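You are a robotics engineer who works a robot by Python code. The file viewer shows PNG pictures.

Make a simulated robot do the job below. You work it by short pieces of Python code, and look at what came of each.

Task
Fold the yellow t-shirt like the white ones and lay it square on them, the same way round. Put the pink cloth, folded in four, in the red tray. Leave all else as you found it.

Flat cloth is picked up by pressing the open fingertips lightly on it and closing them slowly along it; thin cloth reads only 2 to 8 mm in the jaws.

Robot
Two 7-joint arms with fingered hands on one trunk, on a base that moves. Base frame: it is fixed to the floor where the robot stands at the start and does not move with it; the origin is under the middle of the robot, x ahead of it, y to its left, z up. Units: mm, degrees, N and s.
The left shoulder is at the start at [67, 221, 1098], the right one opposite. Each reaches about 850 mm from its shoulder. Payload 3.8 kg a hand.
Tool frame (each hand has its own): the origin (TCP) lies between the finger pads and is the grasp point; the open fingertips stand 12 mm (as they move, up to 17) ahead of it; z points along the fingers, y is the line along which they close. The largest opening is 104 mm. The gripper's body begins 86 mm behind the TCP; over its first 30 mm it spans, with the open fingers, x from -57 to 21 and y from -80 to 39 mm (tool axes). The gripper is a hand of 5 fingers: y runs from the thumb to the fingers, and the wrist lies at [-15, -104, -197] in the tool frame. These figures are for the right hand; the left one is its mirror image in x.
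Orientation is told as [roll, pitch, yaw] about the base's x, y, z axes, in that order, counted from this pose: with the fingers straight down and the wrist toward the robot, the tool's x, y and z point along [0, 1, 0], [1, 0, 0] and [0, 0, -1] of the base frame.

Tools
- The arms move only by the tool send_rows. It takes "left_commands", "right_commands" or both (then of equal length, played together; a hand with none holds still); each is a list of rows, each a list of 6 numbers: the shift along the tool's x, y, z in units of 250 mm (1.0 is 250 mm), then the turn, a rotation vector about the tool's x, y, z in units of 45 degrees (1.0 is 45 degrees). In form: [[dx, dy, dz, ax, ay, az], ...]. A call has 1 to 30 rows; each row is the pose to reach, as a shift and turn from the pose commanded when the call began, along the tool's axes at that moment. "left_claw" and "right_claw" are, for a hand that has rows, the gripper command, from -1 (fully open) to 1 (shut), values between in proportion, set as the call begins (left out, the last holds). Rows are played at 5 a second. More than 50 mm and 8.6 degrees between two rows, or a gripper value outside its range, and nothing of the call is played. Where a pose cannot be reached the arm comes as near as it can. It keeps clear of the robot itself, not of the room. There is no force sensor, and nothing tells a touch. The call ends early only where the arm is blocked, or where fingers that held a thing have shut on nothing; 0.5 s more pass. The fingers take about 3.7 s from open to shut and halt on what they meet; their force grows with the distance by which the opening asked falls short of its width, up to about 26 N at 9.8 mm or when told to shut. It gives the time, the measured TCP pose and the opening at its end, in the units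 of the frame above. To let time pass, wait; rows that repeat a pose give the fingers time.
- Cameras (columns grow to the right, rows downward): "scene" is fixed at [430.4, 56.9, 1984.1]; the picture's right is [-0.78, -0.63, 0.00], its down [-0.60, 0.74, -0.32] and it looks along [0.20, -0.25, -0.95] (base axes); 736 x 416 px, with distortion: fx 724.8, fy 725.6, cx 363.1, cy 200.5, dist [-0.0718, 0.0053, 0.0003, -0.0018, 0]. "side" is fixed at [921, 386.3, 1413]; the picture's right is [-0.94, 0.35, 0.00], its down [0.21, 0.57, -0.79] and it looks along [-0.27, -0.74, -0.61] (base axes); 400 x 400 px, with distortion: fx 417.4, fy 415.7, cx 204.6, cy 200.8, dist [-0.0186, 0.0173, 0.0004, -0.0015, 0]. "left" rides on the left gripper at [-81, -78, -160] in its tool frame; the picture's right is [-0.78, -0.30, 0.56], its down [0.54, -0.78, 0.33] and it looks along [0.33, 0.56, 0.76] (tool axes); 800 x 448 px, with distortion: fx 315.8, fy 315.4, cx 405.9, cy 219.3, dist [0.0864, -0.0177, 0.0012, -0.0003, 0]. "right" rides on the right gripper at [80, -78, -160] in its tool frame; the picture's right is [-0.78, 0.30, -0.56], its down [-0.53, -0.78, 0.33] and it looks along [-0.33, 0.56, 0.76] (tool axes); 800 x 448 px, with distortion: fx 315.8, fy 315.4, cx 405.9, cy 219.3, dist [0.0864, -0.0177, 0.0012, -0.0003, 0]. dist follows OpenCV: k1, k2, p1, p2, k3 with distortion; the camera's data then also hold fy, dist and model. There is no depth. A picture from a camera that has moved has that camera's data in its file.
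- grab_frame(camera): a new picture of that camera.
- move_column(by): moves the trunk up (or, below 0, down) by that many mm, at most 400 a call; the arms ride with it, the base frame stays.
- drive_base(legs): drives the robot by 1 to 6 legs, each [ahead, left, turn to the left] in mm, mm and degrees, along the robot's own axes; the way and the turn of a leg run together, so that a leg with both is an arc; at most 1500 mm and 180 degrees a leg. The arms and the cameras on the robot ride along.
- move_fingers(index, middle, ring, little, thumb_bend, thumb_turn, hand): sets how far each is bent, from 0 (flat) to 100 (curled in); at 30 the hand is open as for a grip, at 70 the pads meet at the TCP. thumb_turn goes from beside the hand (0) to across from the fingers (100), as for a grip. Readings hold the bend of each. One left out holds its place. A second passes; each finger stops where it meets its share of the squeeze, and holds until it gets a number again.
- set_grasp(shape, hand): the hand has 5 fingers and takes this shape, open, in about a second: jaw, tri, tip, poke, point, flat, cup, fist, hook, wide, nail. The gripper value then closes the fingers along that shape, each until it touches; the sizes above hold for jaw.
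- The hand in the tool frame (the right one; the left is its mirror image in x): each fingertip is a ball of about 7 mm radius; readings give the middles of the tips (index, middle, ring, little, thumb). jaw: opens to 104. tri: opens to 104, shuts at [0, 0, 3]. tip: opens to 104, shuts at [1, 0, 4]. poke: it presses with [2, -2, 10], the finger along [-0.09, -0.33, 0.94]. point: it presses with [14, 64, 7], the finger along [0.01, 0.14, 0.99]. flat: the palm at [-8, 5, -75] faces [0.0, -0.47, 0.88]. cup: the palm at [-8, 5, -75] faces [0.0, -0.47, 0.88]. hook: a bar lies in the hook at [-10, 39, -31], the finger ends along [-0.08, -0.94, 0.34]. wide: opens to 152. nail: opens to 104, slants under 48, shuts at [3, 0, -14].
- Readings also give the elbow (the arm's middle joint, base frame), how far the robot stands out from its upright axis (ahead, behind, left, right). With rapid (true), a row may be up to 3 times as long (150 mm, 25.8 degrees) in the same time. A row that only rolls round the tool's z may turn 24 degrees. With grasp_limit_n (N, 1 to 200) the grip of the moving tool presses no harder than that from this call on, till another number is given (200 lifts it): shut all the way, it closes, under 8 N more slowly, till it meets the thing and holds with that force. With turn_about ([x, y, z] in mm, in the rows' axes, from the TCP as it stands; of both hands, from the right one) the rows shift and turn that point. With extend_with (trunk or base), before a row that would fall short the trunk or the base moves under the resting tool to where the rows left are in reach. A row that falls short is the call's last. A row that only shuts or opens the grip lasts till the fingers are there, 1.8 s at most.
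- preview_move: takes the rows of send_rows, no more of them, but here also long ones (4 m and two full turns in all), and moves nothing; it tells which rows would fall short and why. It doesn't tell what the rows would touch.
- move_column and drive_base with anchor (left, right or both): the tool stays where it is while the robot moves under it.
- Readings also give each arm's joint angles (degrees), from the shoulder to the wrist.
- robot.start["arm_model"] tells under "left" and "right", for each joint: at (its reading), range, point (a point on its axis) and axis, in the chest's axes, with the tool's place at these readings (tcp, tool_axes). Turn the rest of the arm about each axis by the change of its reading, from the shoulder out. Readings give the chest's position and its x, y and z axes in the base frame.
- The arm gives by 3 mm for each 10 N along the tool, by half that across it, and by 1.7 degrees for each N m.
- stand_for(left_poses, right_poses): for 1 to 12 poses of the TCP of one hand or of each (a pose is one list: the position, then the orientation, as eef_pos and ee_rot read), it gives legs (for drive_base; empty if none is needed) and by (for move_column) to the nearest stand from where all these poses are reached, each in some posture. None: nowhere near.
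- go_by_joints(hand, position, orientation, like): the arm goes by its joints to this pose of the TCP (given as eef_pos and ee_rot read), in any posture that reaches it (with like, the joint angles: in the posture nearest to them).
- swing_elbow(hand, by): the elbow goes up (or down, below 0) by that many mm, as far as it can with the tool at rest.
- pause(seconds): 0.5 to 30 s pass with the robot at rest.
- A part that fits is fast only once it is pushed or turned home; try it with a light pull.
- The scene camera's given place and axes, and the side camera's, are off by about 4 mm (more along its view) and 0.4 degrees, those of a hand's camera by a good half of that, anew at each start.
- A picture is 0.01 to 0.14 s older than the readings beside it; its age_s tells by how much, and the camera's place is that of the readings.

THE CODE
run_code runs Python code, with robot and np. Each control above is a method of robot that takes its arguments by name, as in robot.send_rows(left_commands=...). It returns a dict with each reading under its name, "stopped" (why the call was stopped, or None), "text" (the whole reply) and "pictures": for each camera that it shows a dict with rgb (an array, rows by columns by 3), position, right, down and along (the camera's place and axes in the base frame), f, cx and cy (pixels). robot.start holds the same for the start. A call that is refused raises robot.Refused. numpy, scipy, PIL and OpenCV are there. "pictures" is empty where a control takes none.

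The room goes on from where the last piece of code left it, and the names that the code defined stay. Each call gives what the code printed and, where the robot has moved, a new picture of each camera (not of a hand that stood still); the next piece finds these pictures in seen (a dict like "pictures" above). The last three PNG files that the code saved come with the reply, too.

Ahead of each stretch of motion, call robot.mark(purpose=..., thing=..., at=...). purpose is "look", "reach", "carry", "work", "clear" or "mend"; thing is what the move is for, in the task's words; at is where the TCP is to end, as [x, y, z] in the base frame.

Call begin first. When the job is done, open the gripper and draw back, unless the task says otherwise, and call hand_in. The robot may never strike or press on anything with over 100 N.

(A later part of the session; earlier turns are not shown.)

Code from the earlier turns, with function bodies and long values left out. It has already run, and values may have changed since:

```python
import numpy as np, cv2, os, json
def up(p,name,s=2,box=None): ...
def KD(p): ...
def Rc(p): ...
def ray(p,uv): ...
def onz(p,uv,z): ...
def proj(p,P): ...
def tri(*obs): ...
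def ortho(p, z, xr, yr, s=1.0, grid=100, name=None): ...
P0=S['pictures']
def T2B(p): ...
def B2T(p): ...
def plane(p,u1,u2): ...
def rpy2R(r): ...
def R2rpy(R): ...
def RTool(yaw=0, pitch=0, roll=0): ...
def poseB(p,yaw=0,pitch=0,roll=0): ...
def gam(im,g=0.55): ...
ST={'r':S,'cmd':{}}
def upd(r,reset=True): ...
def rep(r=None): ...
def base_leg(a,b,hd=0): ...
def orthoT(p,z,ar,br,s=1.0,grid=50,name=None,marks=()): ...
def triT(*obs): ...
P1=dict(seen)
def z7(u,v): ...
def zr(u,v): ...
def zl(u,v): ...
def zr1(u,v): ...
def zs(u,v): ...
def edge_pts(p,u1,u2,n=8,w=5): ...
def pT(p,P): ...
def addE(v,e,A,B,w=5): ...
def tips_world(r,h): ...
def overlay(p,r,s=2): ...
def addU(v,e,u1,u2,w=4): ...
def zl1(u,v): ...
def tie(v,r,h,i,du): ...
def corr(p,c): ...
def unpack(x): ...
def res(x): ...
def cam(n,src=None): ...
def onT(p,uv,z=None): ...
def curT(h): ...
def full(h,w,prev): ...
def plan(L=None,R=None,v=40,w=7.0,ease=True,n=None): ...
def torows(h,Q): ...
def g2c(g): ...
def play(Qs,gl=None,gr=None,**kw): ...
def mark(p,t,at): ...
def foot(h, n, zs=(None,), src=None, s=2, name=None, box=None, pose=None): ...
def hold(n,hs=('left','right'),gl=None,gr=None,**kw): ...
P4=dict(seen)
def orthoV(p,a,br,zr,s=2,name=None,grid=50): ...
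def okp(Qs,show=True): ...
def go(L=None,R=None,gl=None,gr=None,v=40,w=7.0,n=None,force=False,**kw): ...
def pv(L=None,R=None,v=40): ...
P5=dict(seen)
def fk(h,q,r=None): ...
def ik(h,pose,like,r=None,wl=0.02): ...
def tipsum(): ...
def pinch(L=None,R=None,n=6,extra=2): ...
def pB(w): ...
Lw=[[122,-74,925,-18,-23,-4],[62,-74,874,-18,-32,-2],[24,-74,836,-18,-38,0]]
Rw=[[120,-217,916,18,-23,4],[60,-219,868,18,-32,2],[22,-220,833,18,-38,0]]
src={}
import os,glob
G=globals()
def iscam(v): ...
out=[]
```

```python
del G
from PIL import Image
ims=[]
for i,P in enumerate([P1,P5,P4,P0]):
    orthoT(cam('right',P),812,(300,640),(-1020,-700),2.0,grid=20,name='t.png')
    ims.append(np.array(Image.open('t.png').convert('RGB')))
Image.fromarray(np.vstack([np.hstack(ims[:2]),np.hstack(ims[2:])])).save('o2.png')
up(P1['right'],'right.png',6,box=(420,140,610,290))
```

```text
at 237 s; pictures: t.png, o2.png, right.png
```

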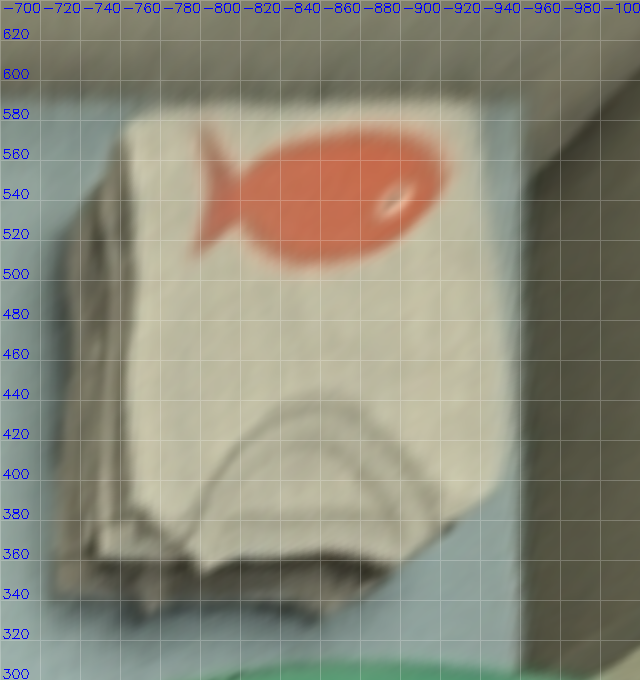

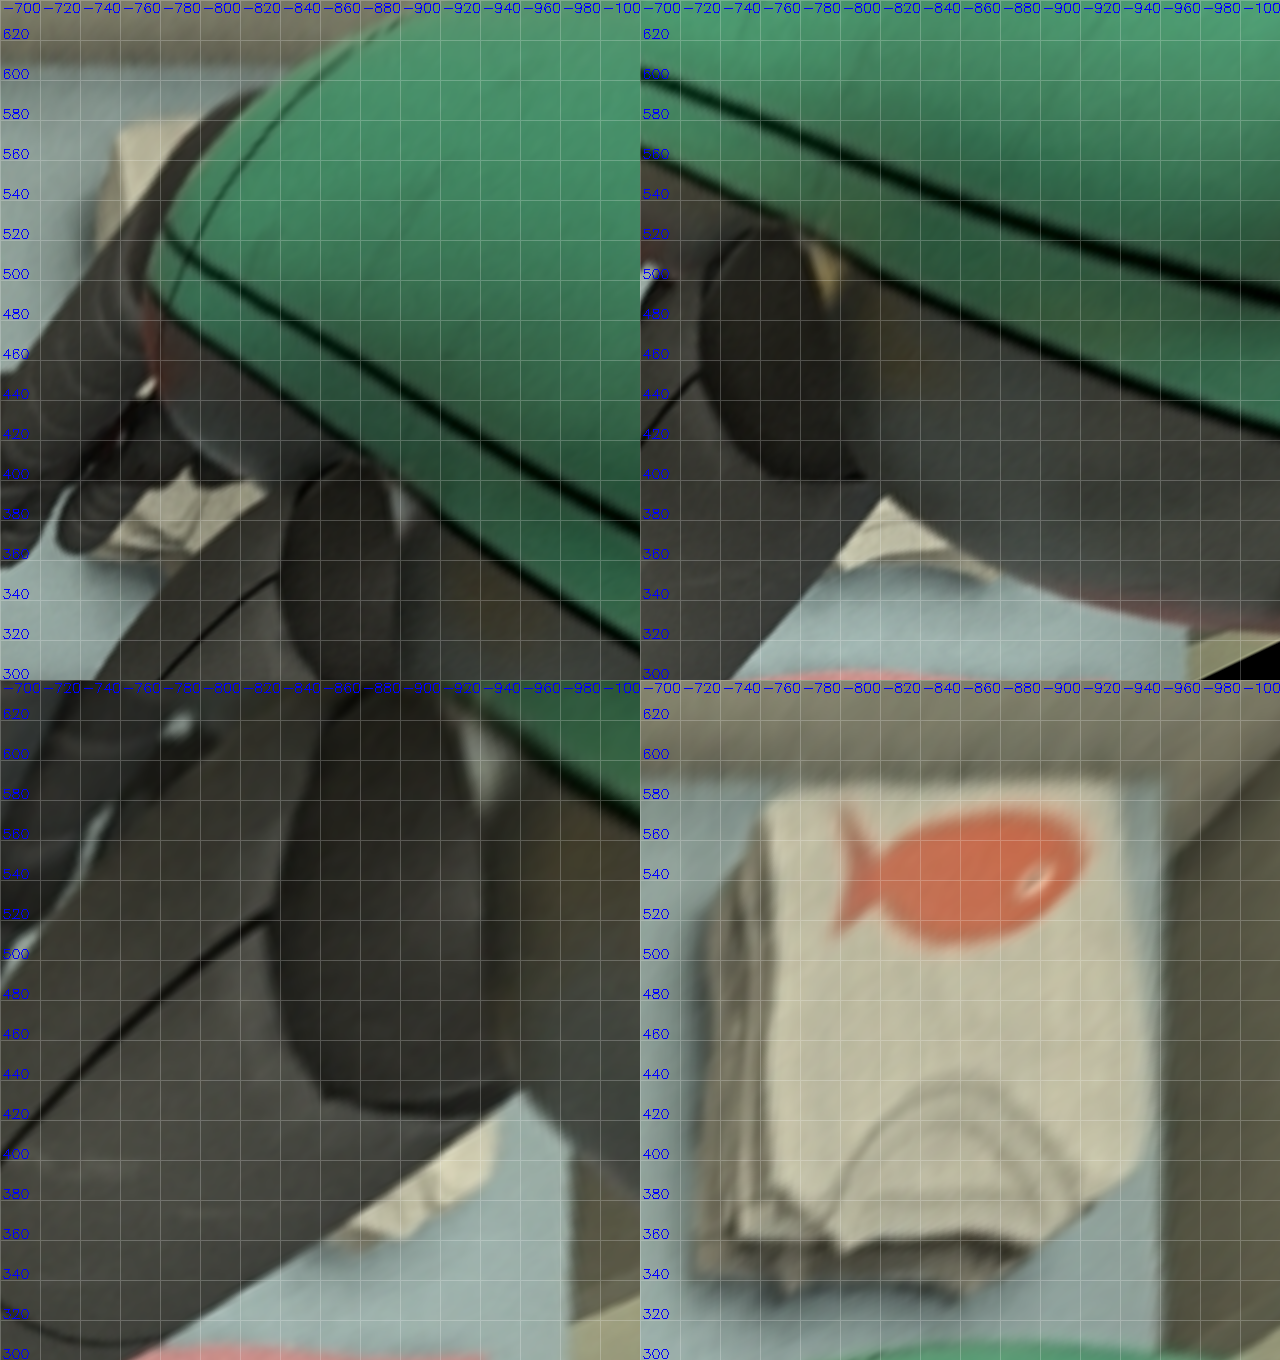

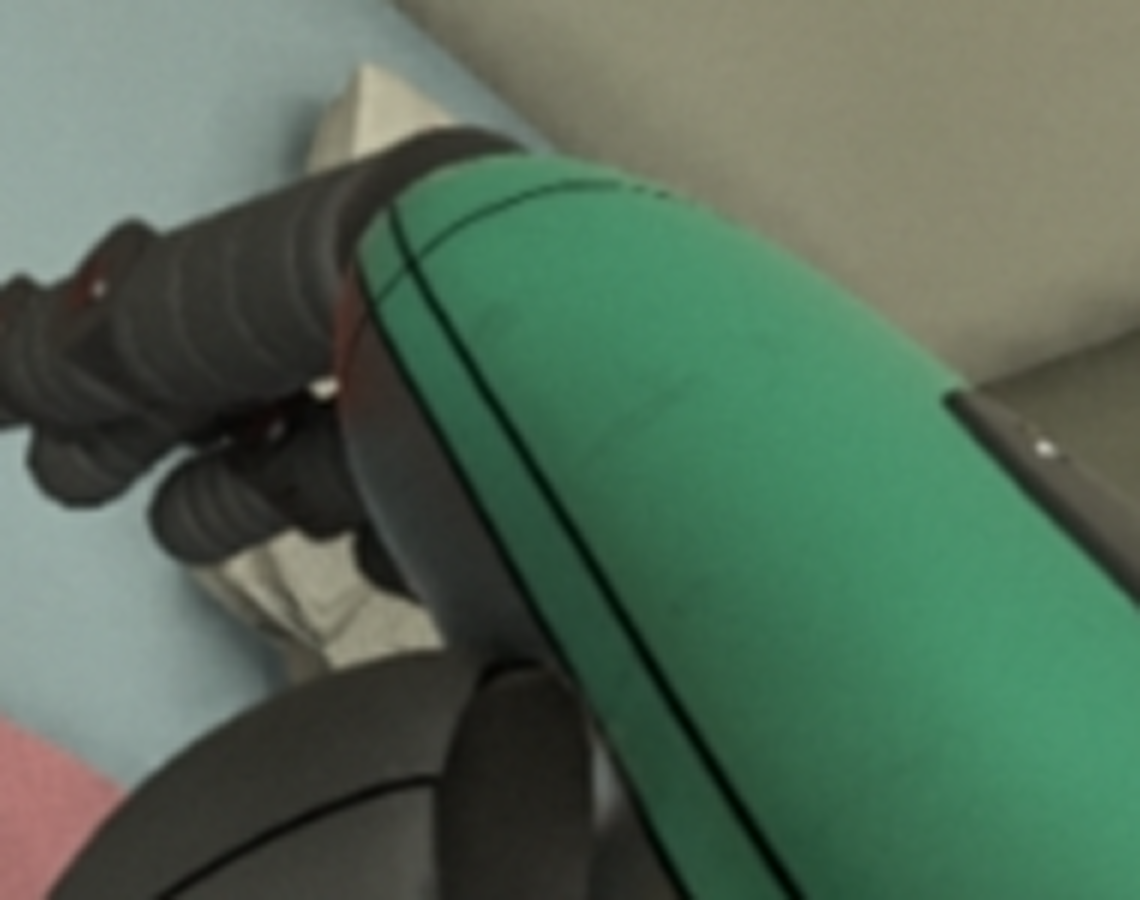

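```python
mark('clear','yellow t-shirt, let go of right shoulder',[-50,-203,818])
Q=plan(R=[[-6,-209,814,12,-42,0]],n=3,ease=False); play(Q,gr=55)
go(R=[[-52,-203,820,12,-46,0]],v=12)
rep(); tipsum()
src={}
for c in ['scene','side','left','right']:
    src.update(robot.grab_frame(camera=c)['pictures'])
up(src['side'],'side.png',5,box=(200,160,400,360))
orthoT(cam('scene',src),795,(-80,260),(-320,0),3.0,grid=20,name='o1.png')
up(src['left'],'left.png',3,box=(380,0,800,380))
```

```text
t 240.8 stopped None base T [-523. -235.] 0.0 chest [-508. -237. 1148.] trunk [-221.0, 236.0]
  left [-61.8 -62.5 817.7] ypr [-24.  -47.8   0.2] gap 49.8 elbow [-401.  260. 1068.] q [52, 76, -96, 123, -73, -44, 133]
  right [ -51.5 -203.   820.3] ypr [ 11.8 -46.2   0.3] gap 54.7 elbow [-380. -569.  886.] q [26, 28, -68, 114, -54, -60, 82]
   left idx-thumb 65.7 mid-thumb 66.1 dz -0.3 [51.0, 51.0, 51.0, 51.0, 51.0, 100.0]
   right idx-thumb 71.6 mid-thumb 72.8 dz 0.3 [49.0, 49.0, 49.0, 49.0, 49.0, 100.0]
at 241 s; pictures: scene, right, side, side.png, o1.png, left.png
```

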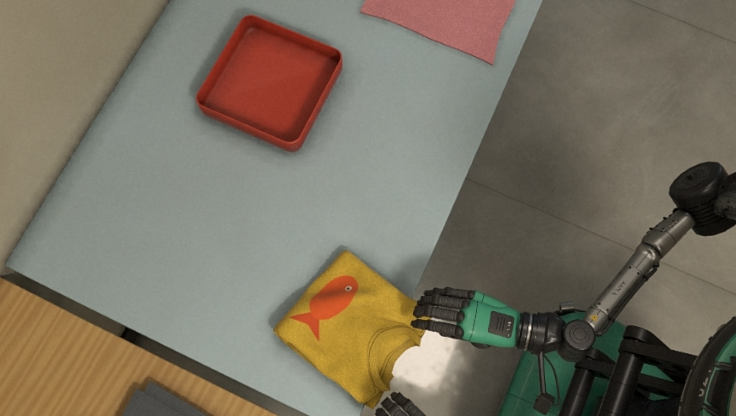

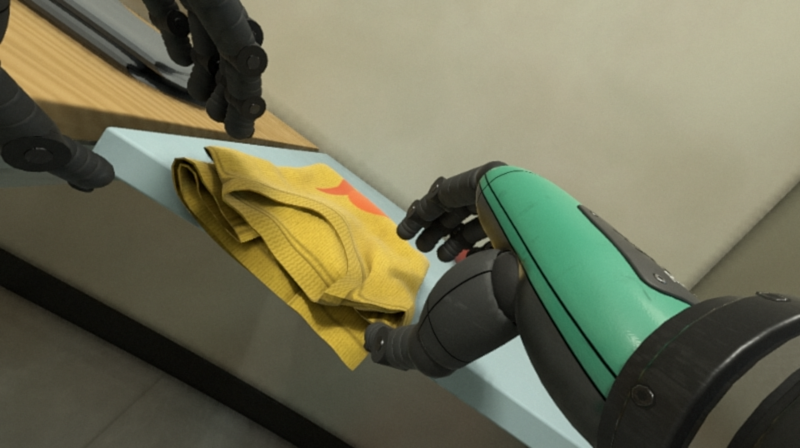

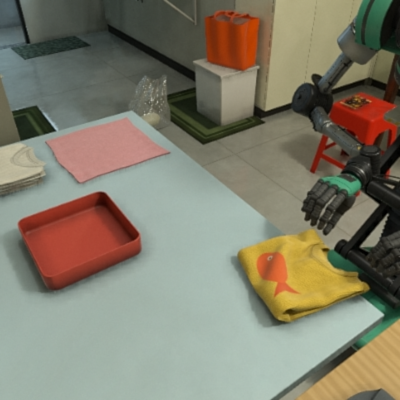

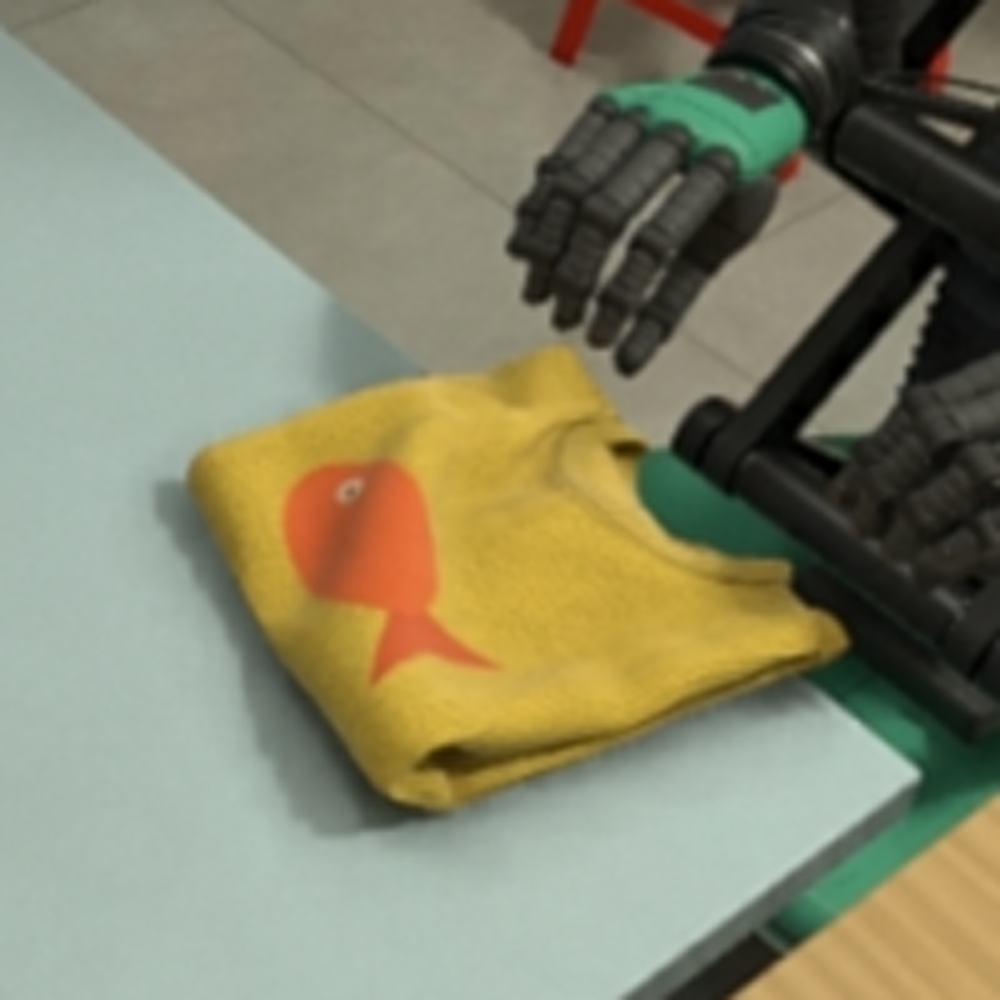

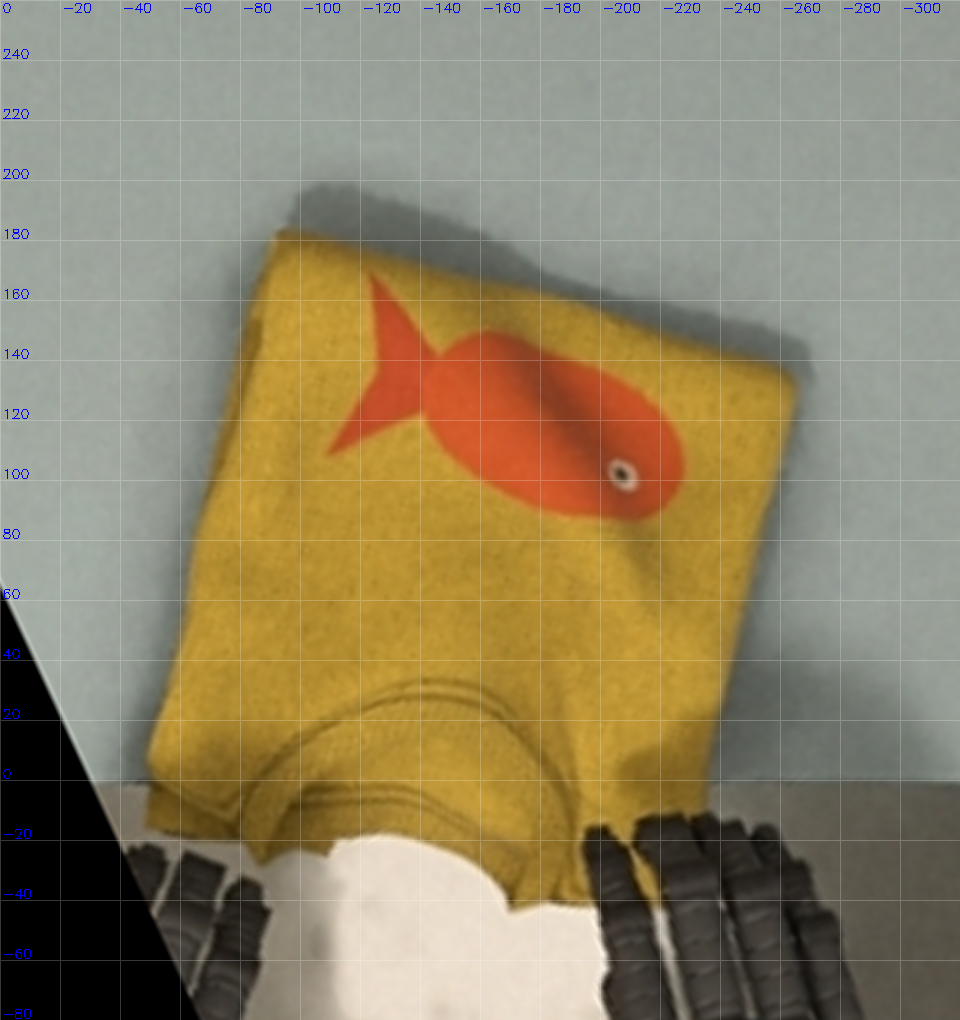

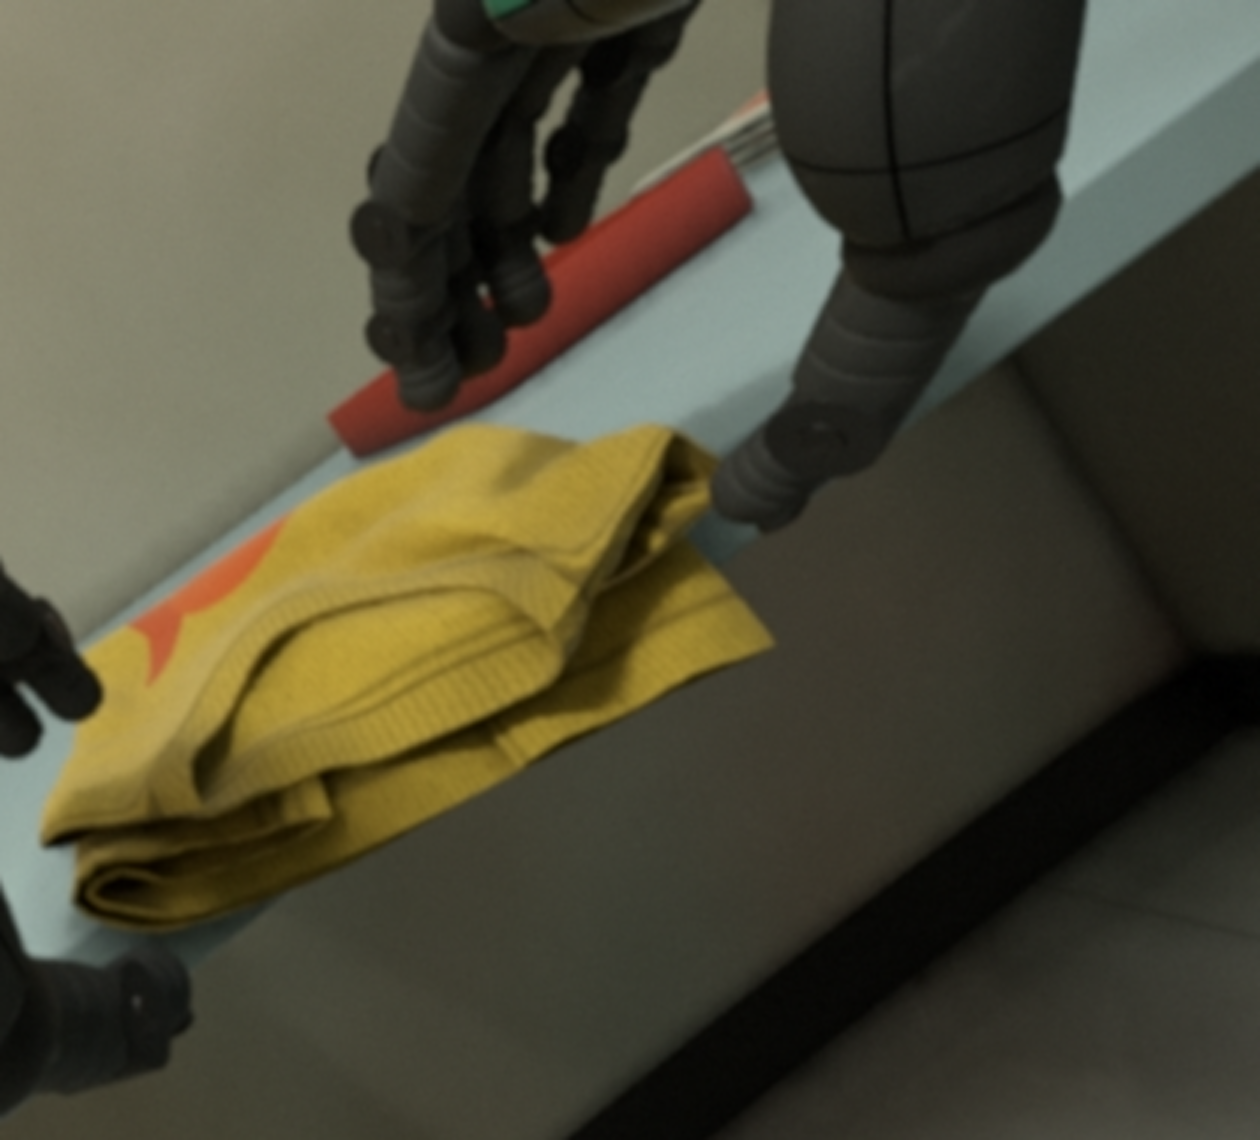

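```python
cl=cam('left',src); cr=cam('right',src); cs=cam('side',src); cc=cam('scene',src)
L3=lambda x,y:(380+x/3,y/3)
up(src['right'],'right.png',4,box=(150,120,450,400))
pts={'hemR':(L3(775,644),(353,370)),'neckL':(L3(200,812),(221,188)),'neckR':(L3(565,660),(313,299)),'shL':(L3(42,840),(205,148)),'shR':(L3(668,428),(406,313)),'flapL':(L3(330,820),(241,243)),'hemL':(L3(75,900),(174,160))}
for k,(a,b) in pts.items(): print(k,triT((cl,a),(cr,b)))
# fish landmarks: scene + side
up(src['scene'],'s0.png',6,box=(260,235,440,416))
```

```text
hemR (array([ -35., -218.,  748.]), [0.6, 0.6])
neckL (array([-35., -85., 801.]), [1.1, 1.1])
neckR (array([ -51., -167.,  782.]), [0.4, 0.4])
shL (array([ -1., -50., 808.]), [0.9, 0.9])
shR (array([ -43., -220.,  806.]), [1.9, 1.9])
flapL (array([ -27., -110.,  776.]), [0.3, 0.3])
hemL (array([-22., -49., 796.]), [0.6, 0.6])
at 241 s; pictures: right.png, s0.png
```

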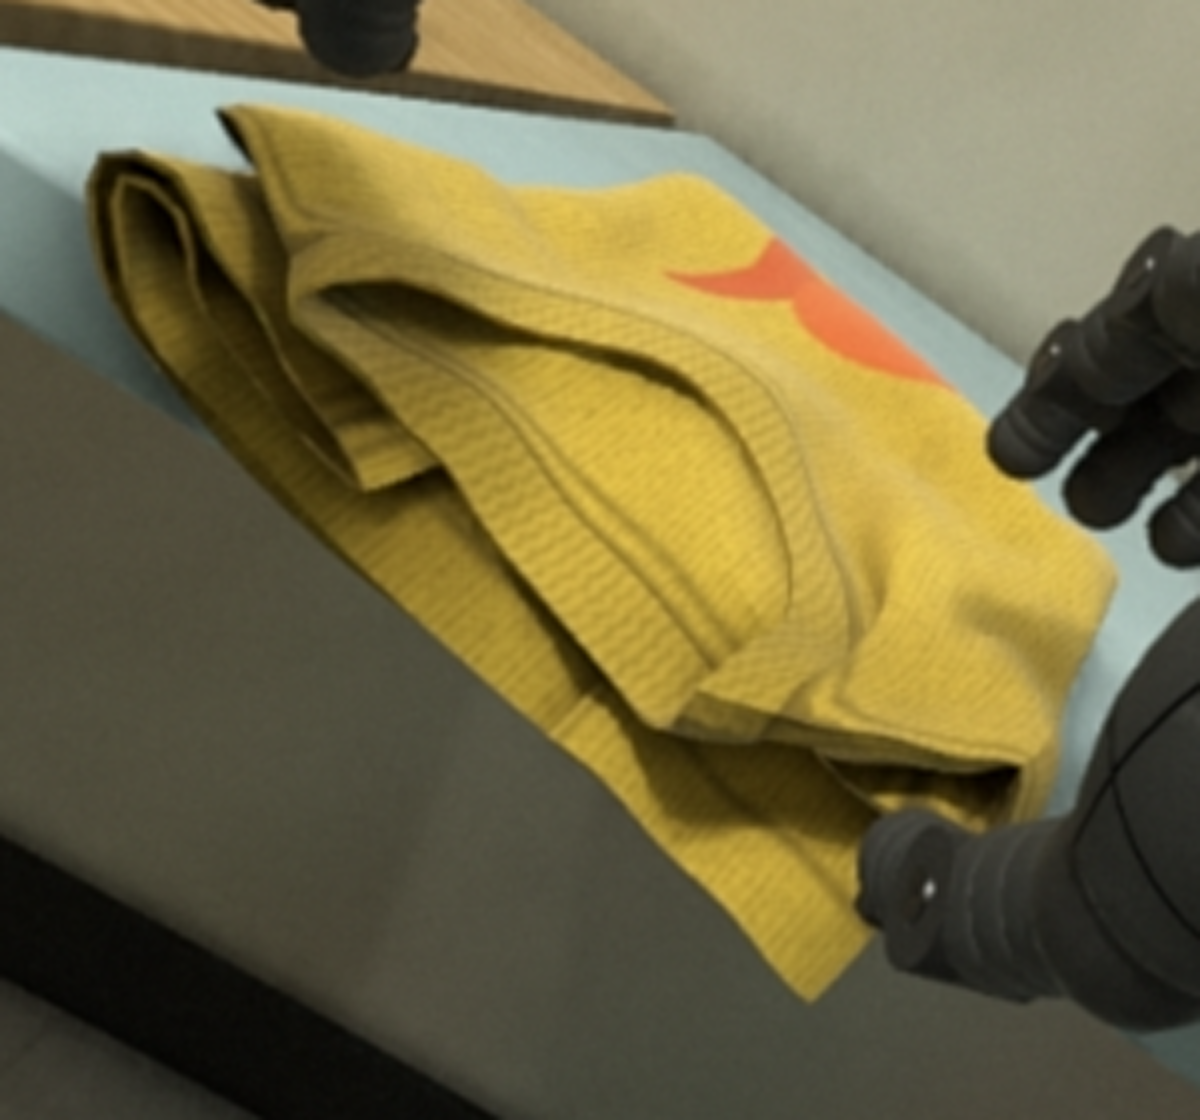

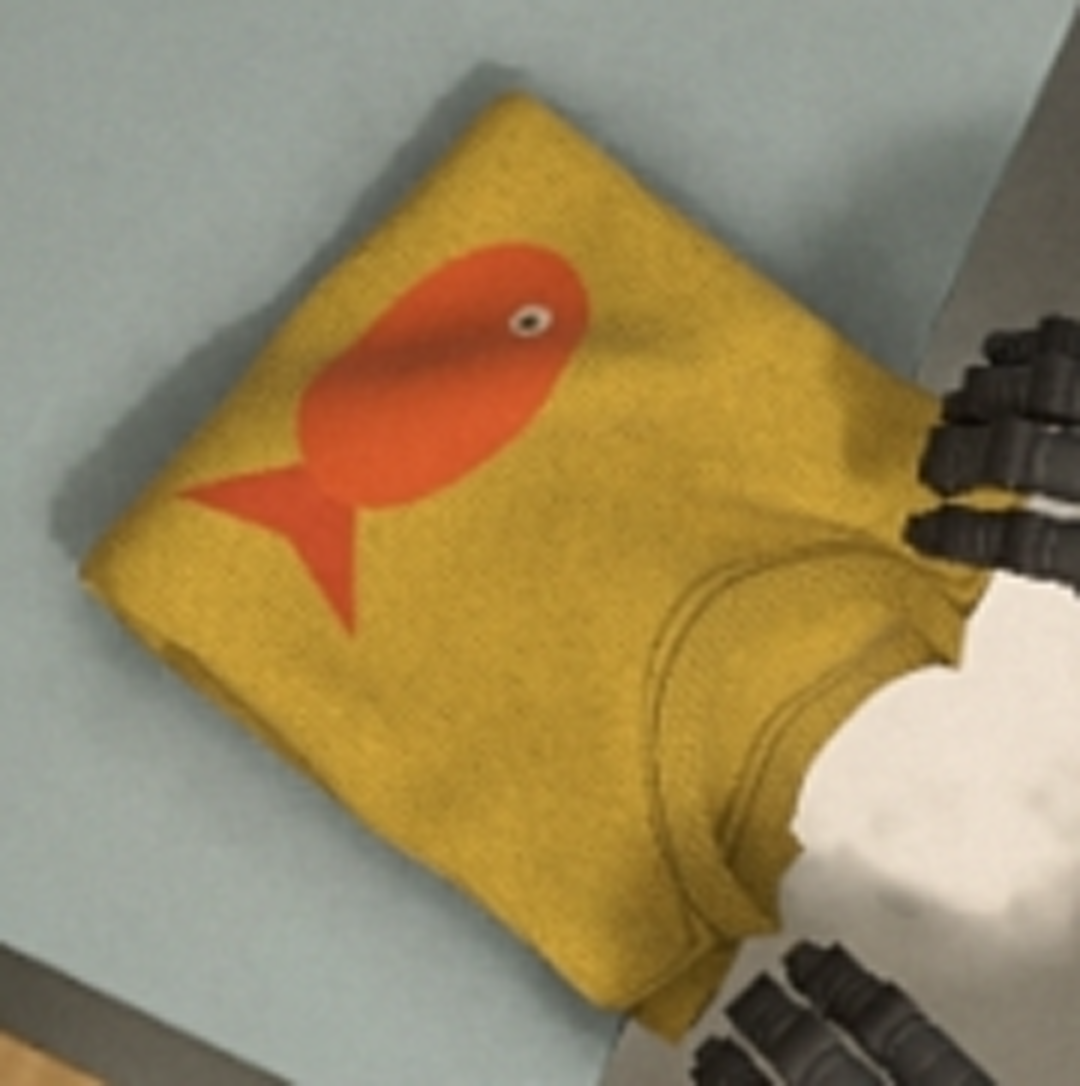

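```python
def rayT(c,uv):
    p0=B2T(c['position']); p1=onT(c,uv,0.0); 
    if (p1[2]-p0[2])*(1)>0: pass
    d=p1-p0; return p0,d/np.linalg.norm(d)
def onA(c,uv,a):
    p0,d=rayT(c,uv); return p0+d*(a-p0[0])/d[0]
for uv in [(108,128),(95,150),(520,390),(500,420)]:
    print('R',uv,onA(cr,uv,0).round(0),onA(cr,uv,-5).round(0))
for uv in [L3(1260,65),L3(1260,175),L3(670,495),L3(735,555)]:
    print('L',np.round(uv),onA(cl,uv,0).round(0),onA(cl,uv,-5).round(0))
Lw=[[-58,-68,795,-24,-64,0],[-35,-76,784,-24,-70,0],[11,-84,783,-24,-70,0],[11,-84,760],[-14,-84,760]]
Rw=[[-66,-201,805,12,-60,0],[-62,-199,792,12,-72,0],[-55,-198,790,12,-76,0],[-40,-197,790],[-18,-195,790]]
print(okp(plan(Lw,Rw,v=20)))
```

```text
R (108, 128) [  0.   4. 782.] [ -5.   0. 784.]
R (95, 150) [  0.   3. 764.] [ -5.  -0. 767.]
R (520, 390) [   0. -350.  788.] [  -5. -346.  790.]
R (500, 420) [   0. -354.  757.] [  -5. -349.  760.]
L [800.  22.] [   0. -440.  778.] [  -5. -432.  779.]
L [800.  58.] [   0. -424.  753.] [  -5. -417.  755.]
L [603. 165.] [   0. -242.  780.] [  -5. -239.  781.]
L [625. 185.] [   0. -248.  755.] [  -5. -244.  758.]
True
at 241 s; pictures: scene, side
```

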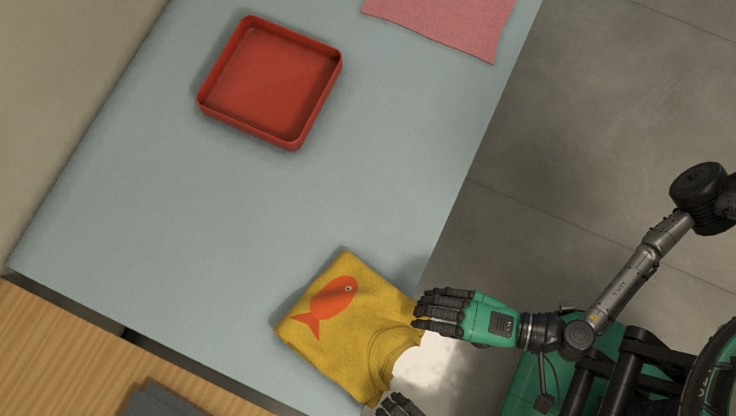

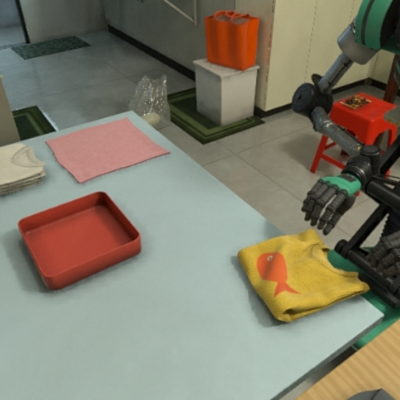

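```python
mark('reach','yellow t-shirt, near end of the folded packet',[11,-84,783])
Lw=[[-62,-66,800,-24,-62,0],[-40,-75,785,-24,-70,0],[9,-84,784,-24,-70,0]]
Rw=[[-66,-201,807,12,-58,0],[-66,-199,795,12,-69,0],[-62,-198,790,12,-76,0]]
go(Lw,Rw,gl=75,gr=104,v=[14,14,16])
rep(); tipsum()
def tipsT(h):
    t=np.array(ST['r'][h+'_fingertips'],float).reshape(-1,3); return t
print(tipsT('left').round(0)); print(tipsT('right').round(0))
src={}
for c in ['left','right']:
    src.update(robot.grab_frame(camera=c)['pictures'])
up(src['right'],'right.png',2,box=(0,0,600,448))
up(src['left'],'left.png',2,box=(200,0,800,448))
```

```text
t 243.3 stopped None base T [-523. -235.] 0.0 chest [-509. -237. 1148.] trunk [-221.0, 236.0]
  left [  9.  -84.8 784.2] ypr [-24.2 -69.9   0.1] gap 75.2 elbow [-337.  196.  988.] q [50, 52, -97, 90, -95, -66, 155]
  right [ -61.9 -197.7  789.5] ypr [ 11.8 -75.8   0.2] gap 97.7 elbow [-381. -536.  874.] q [26, 21, -79, 86, -102, -71, 122]
   left idx-thumb 90.4 mid-thumb 90.3 dz 0.2 [41.0, 42.0, 41.0, 42.0, 41.0, 99.0]
   right idx-thumb 117.9 mid-thumb 119.3 dz -0.5 [30.0, 30.0, 30.0, 33.0, 33.0, 98.0]
[[ -7.  45.   4.]
 [ 12.  44.   4.]
 [ 28.  45.   1.]
 [ 42.  45. -13.]
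 [ -0. -45.   3.]]
[[  7.  58.   3.]
 [-11.  59.   4.]
 [-28.  59.  -0.]
 [-44.  54. -18.]
 [  0. -60.   2.]]
at 244 s; pictures: scene, right, left, side, right.png, left.png
```

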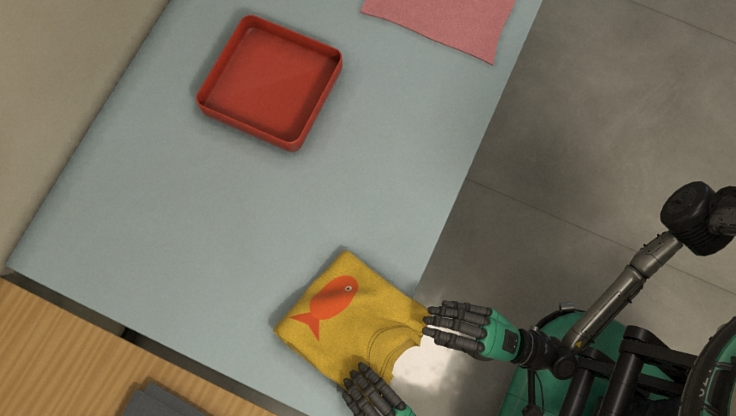

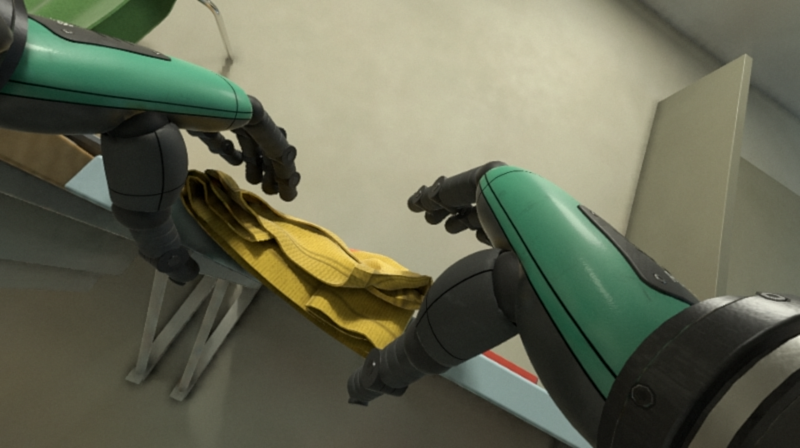

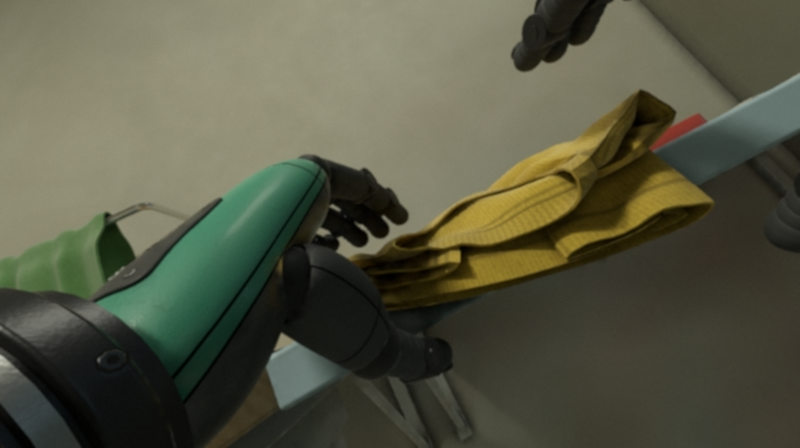

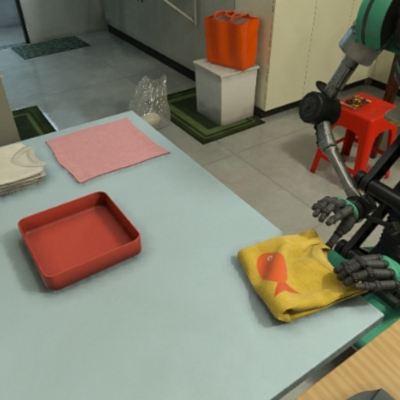

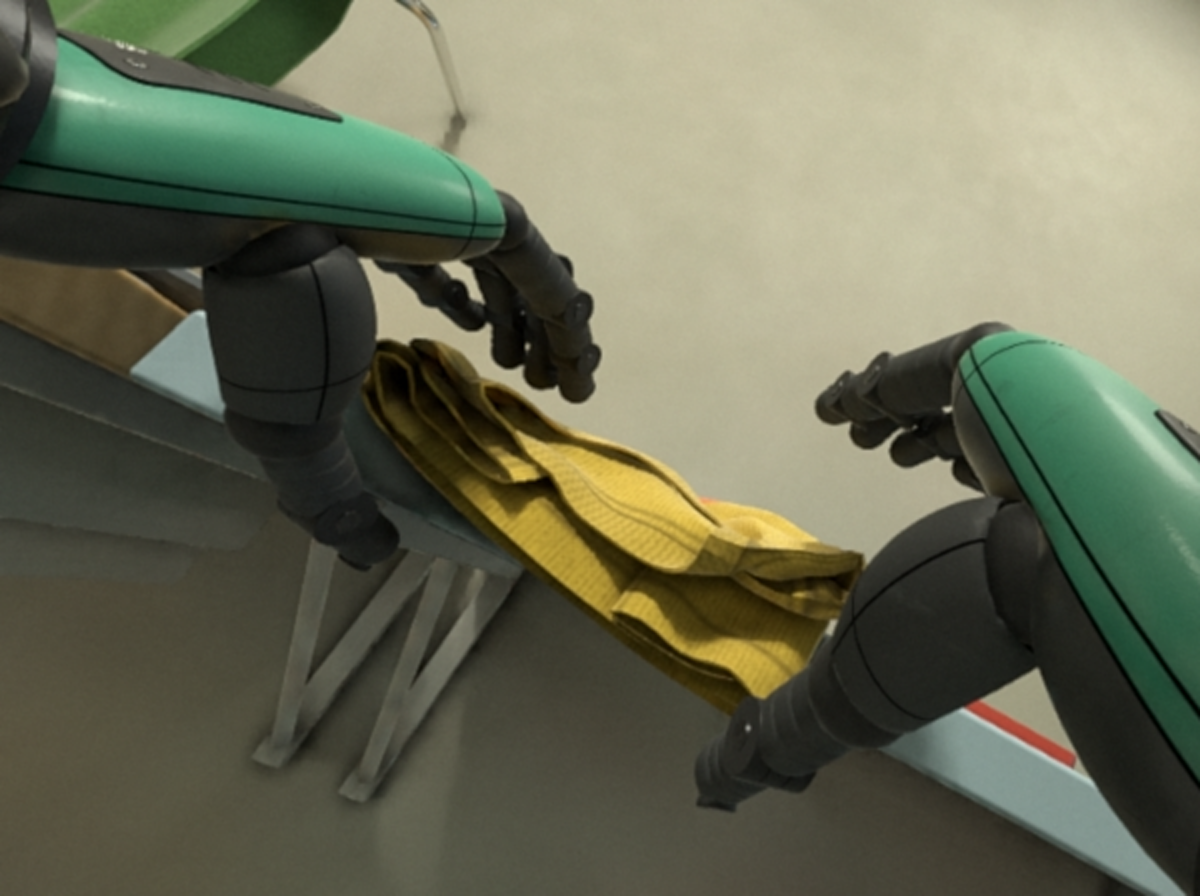

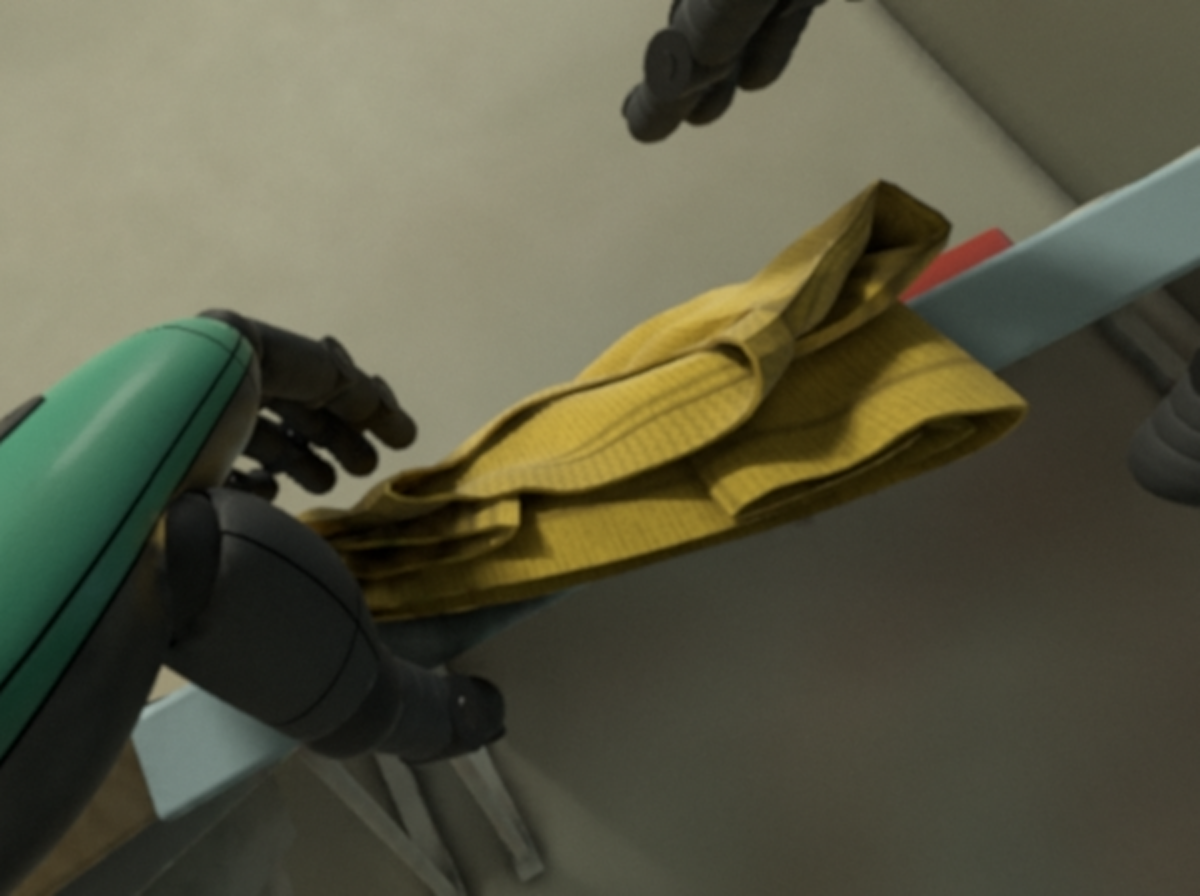

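```python
mark('work','yellow t-shirt, square the packet at the edge',[-14,-84,759])
go(L=[[10,-84,768],[10,-84,759]],v=[10,6])
rep(); tipsum(); print(tipsT('left').round(1))
src={}
for c in ['right']:
    src.update(robot.grab_frame(camera=c)['pictures'])
up(src['right'],'right.png',4,box=(140,100,440,380))
```

```text
t 245.5 stopped None base T [-523. -235.] 0.0 chest [-509. -237. 1148.] trunk [-221.0, 236.0]
  left [ 10.1 -84.2 759. ] ypr [-24.2 -69.9   0.2] gap 75.6 elbow [-333.  183.  974.] q [48, 48, -98, 84, -97, -68, 158]
  right [ -61.7 -197.9  789.4] ypr [ 11.8 -75.7   0.1] gap 97.7 elbow [-381. -536.  874.] q [26, 21, -79, 86, -101, -71, 122]
   left idx-thumb 90.4 mid-thumb 90.3 dz -0.0 [41.0, 41.0, 41.0, 42.0, 41.0, 99.0]
   right idx-thumb 117.9 mid-thumb 119.3 dz -0.6 [30.0, 30.0, 30.0, 33.0, 33.0, 98.0]
[[ -6.7  44.9   4.2]
 [ 11.7  44.2   4. ]
 [ 27.6  45.2   0.7]
 [ 41.9  44.7 -13.2]
 [ -0.5 -45.3   2.9]]
at 246 s; pictures: scene, left, side, right.png
```

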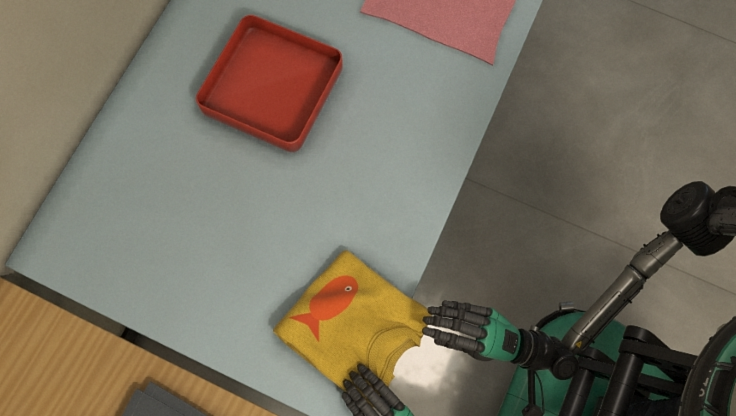

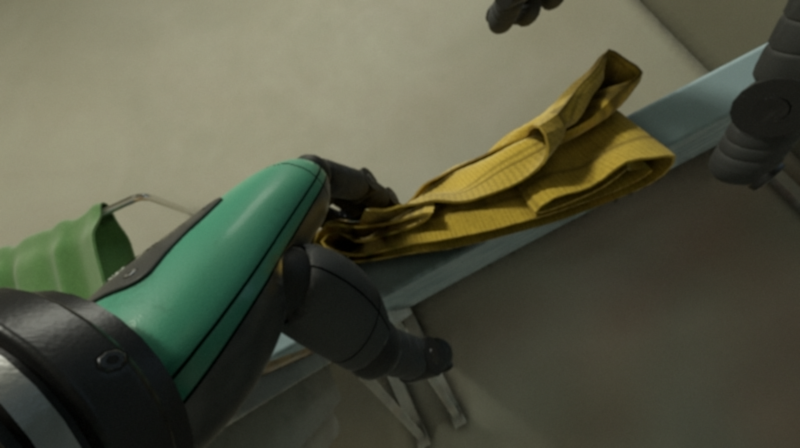

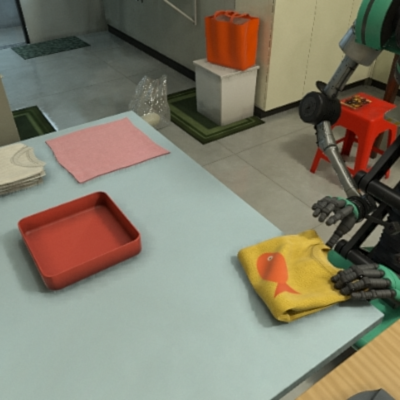

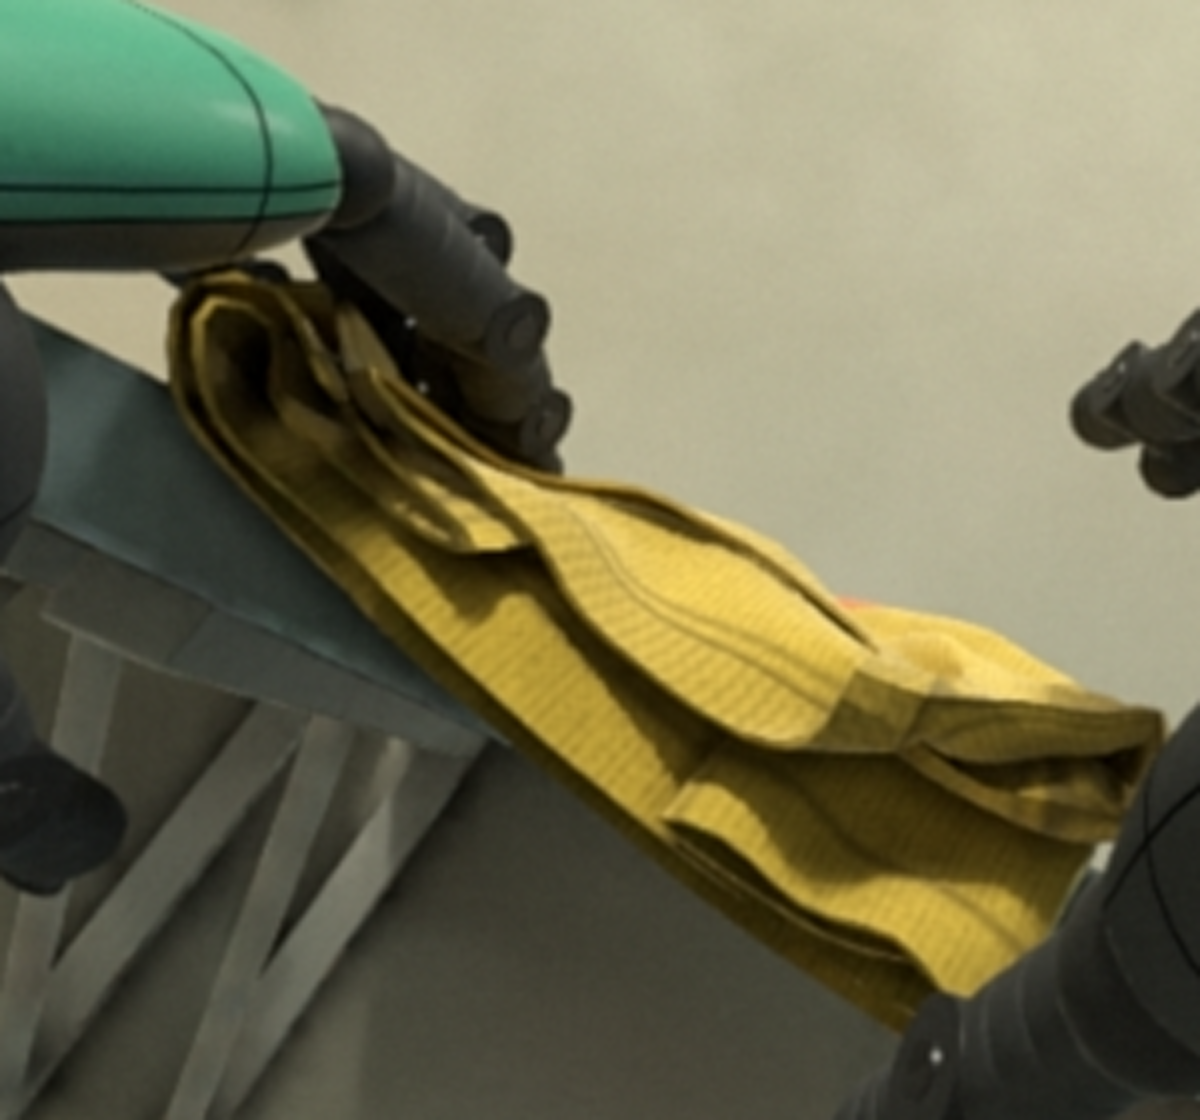

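```python
go(L=[[8,-84,757.5],[-14,-85,757.5,-22]],v=[5,7])
rep(); tipsum(); print(tipsT('left').round(1))
src={}
for c in ['scene','side','left','right']:
    src.update(robot.grab_frame(camera=c)['pictures'])
orthoT(cam('scene',src),795,(-80,260),(-320,0),3.0,grid=20,name='o1.png')
up(src['right'],'right.png',3,box=(100,80,500,440))
up(src['left'],'left.png',3,box=(300,0,750,400))
```

```text
t 249.5 stopped None base T [-523. -235.] 0.0 chest [-509. -237. 1148.] trunk [-221.0, 236.0]
  left [-13.8 -85.3 757.5] ypr [-22.  -69.9   0.1] gap 76.8 elbow [-344.  189.  972.] q [45, 50, -97, 88, -96, -70, 153]
  right [ -61.6 -198.   789.4] ypr [ 11.8 -75.8   0.1] gap 97.7 elbow [-381. -536.  874.] q [26, 21, -79, 86, -101, -71, 122]
   left idx-thumb 90.4 mid-thumb 90.2 dz 0.0 [41.0, 41.0, 41.0, 42.0, 41.0, 99.0]
   right idx-thumb 117.9 mid-thumb 119.3 dz -0.6 [30.0, 30.0, 30.0, 33.0, 33.0, 98.0]
[[ -6.7  44.9   4.2]
 [ 11.2  44.1   3.6]
 [ 27.6  45.2   0.7]
 [ 41.9  44.7 -13.2]
 [ -0.5 -45.3   2.9]]
at 250 s; pictures: scene, left, side, o1.png, right.png, left.png
```

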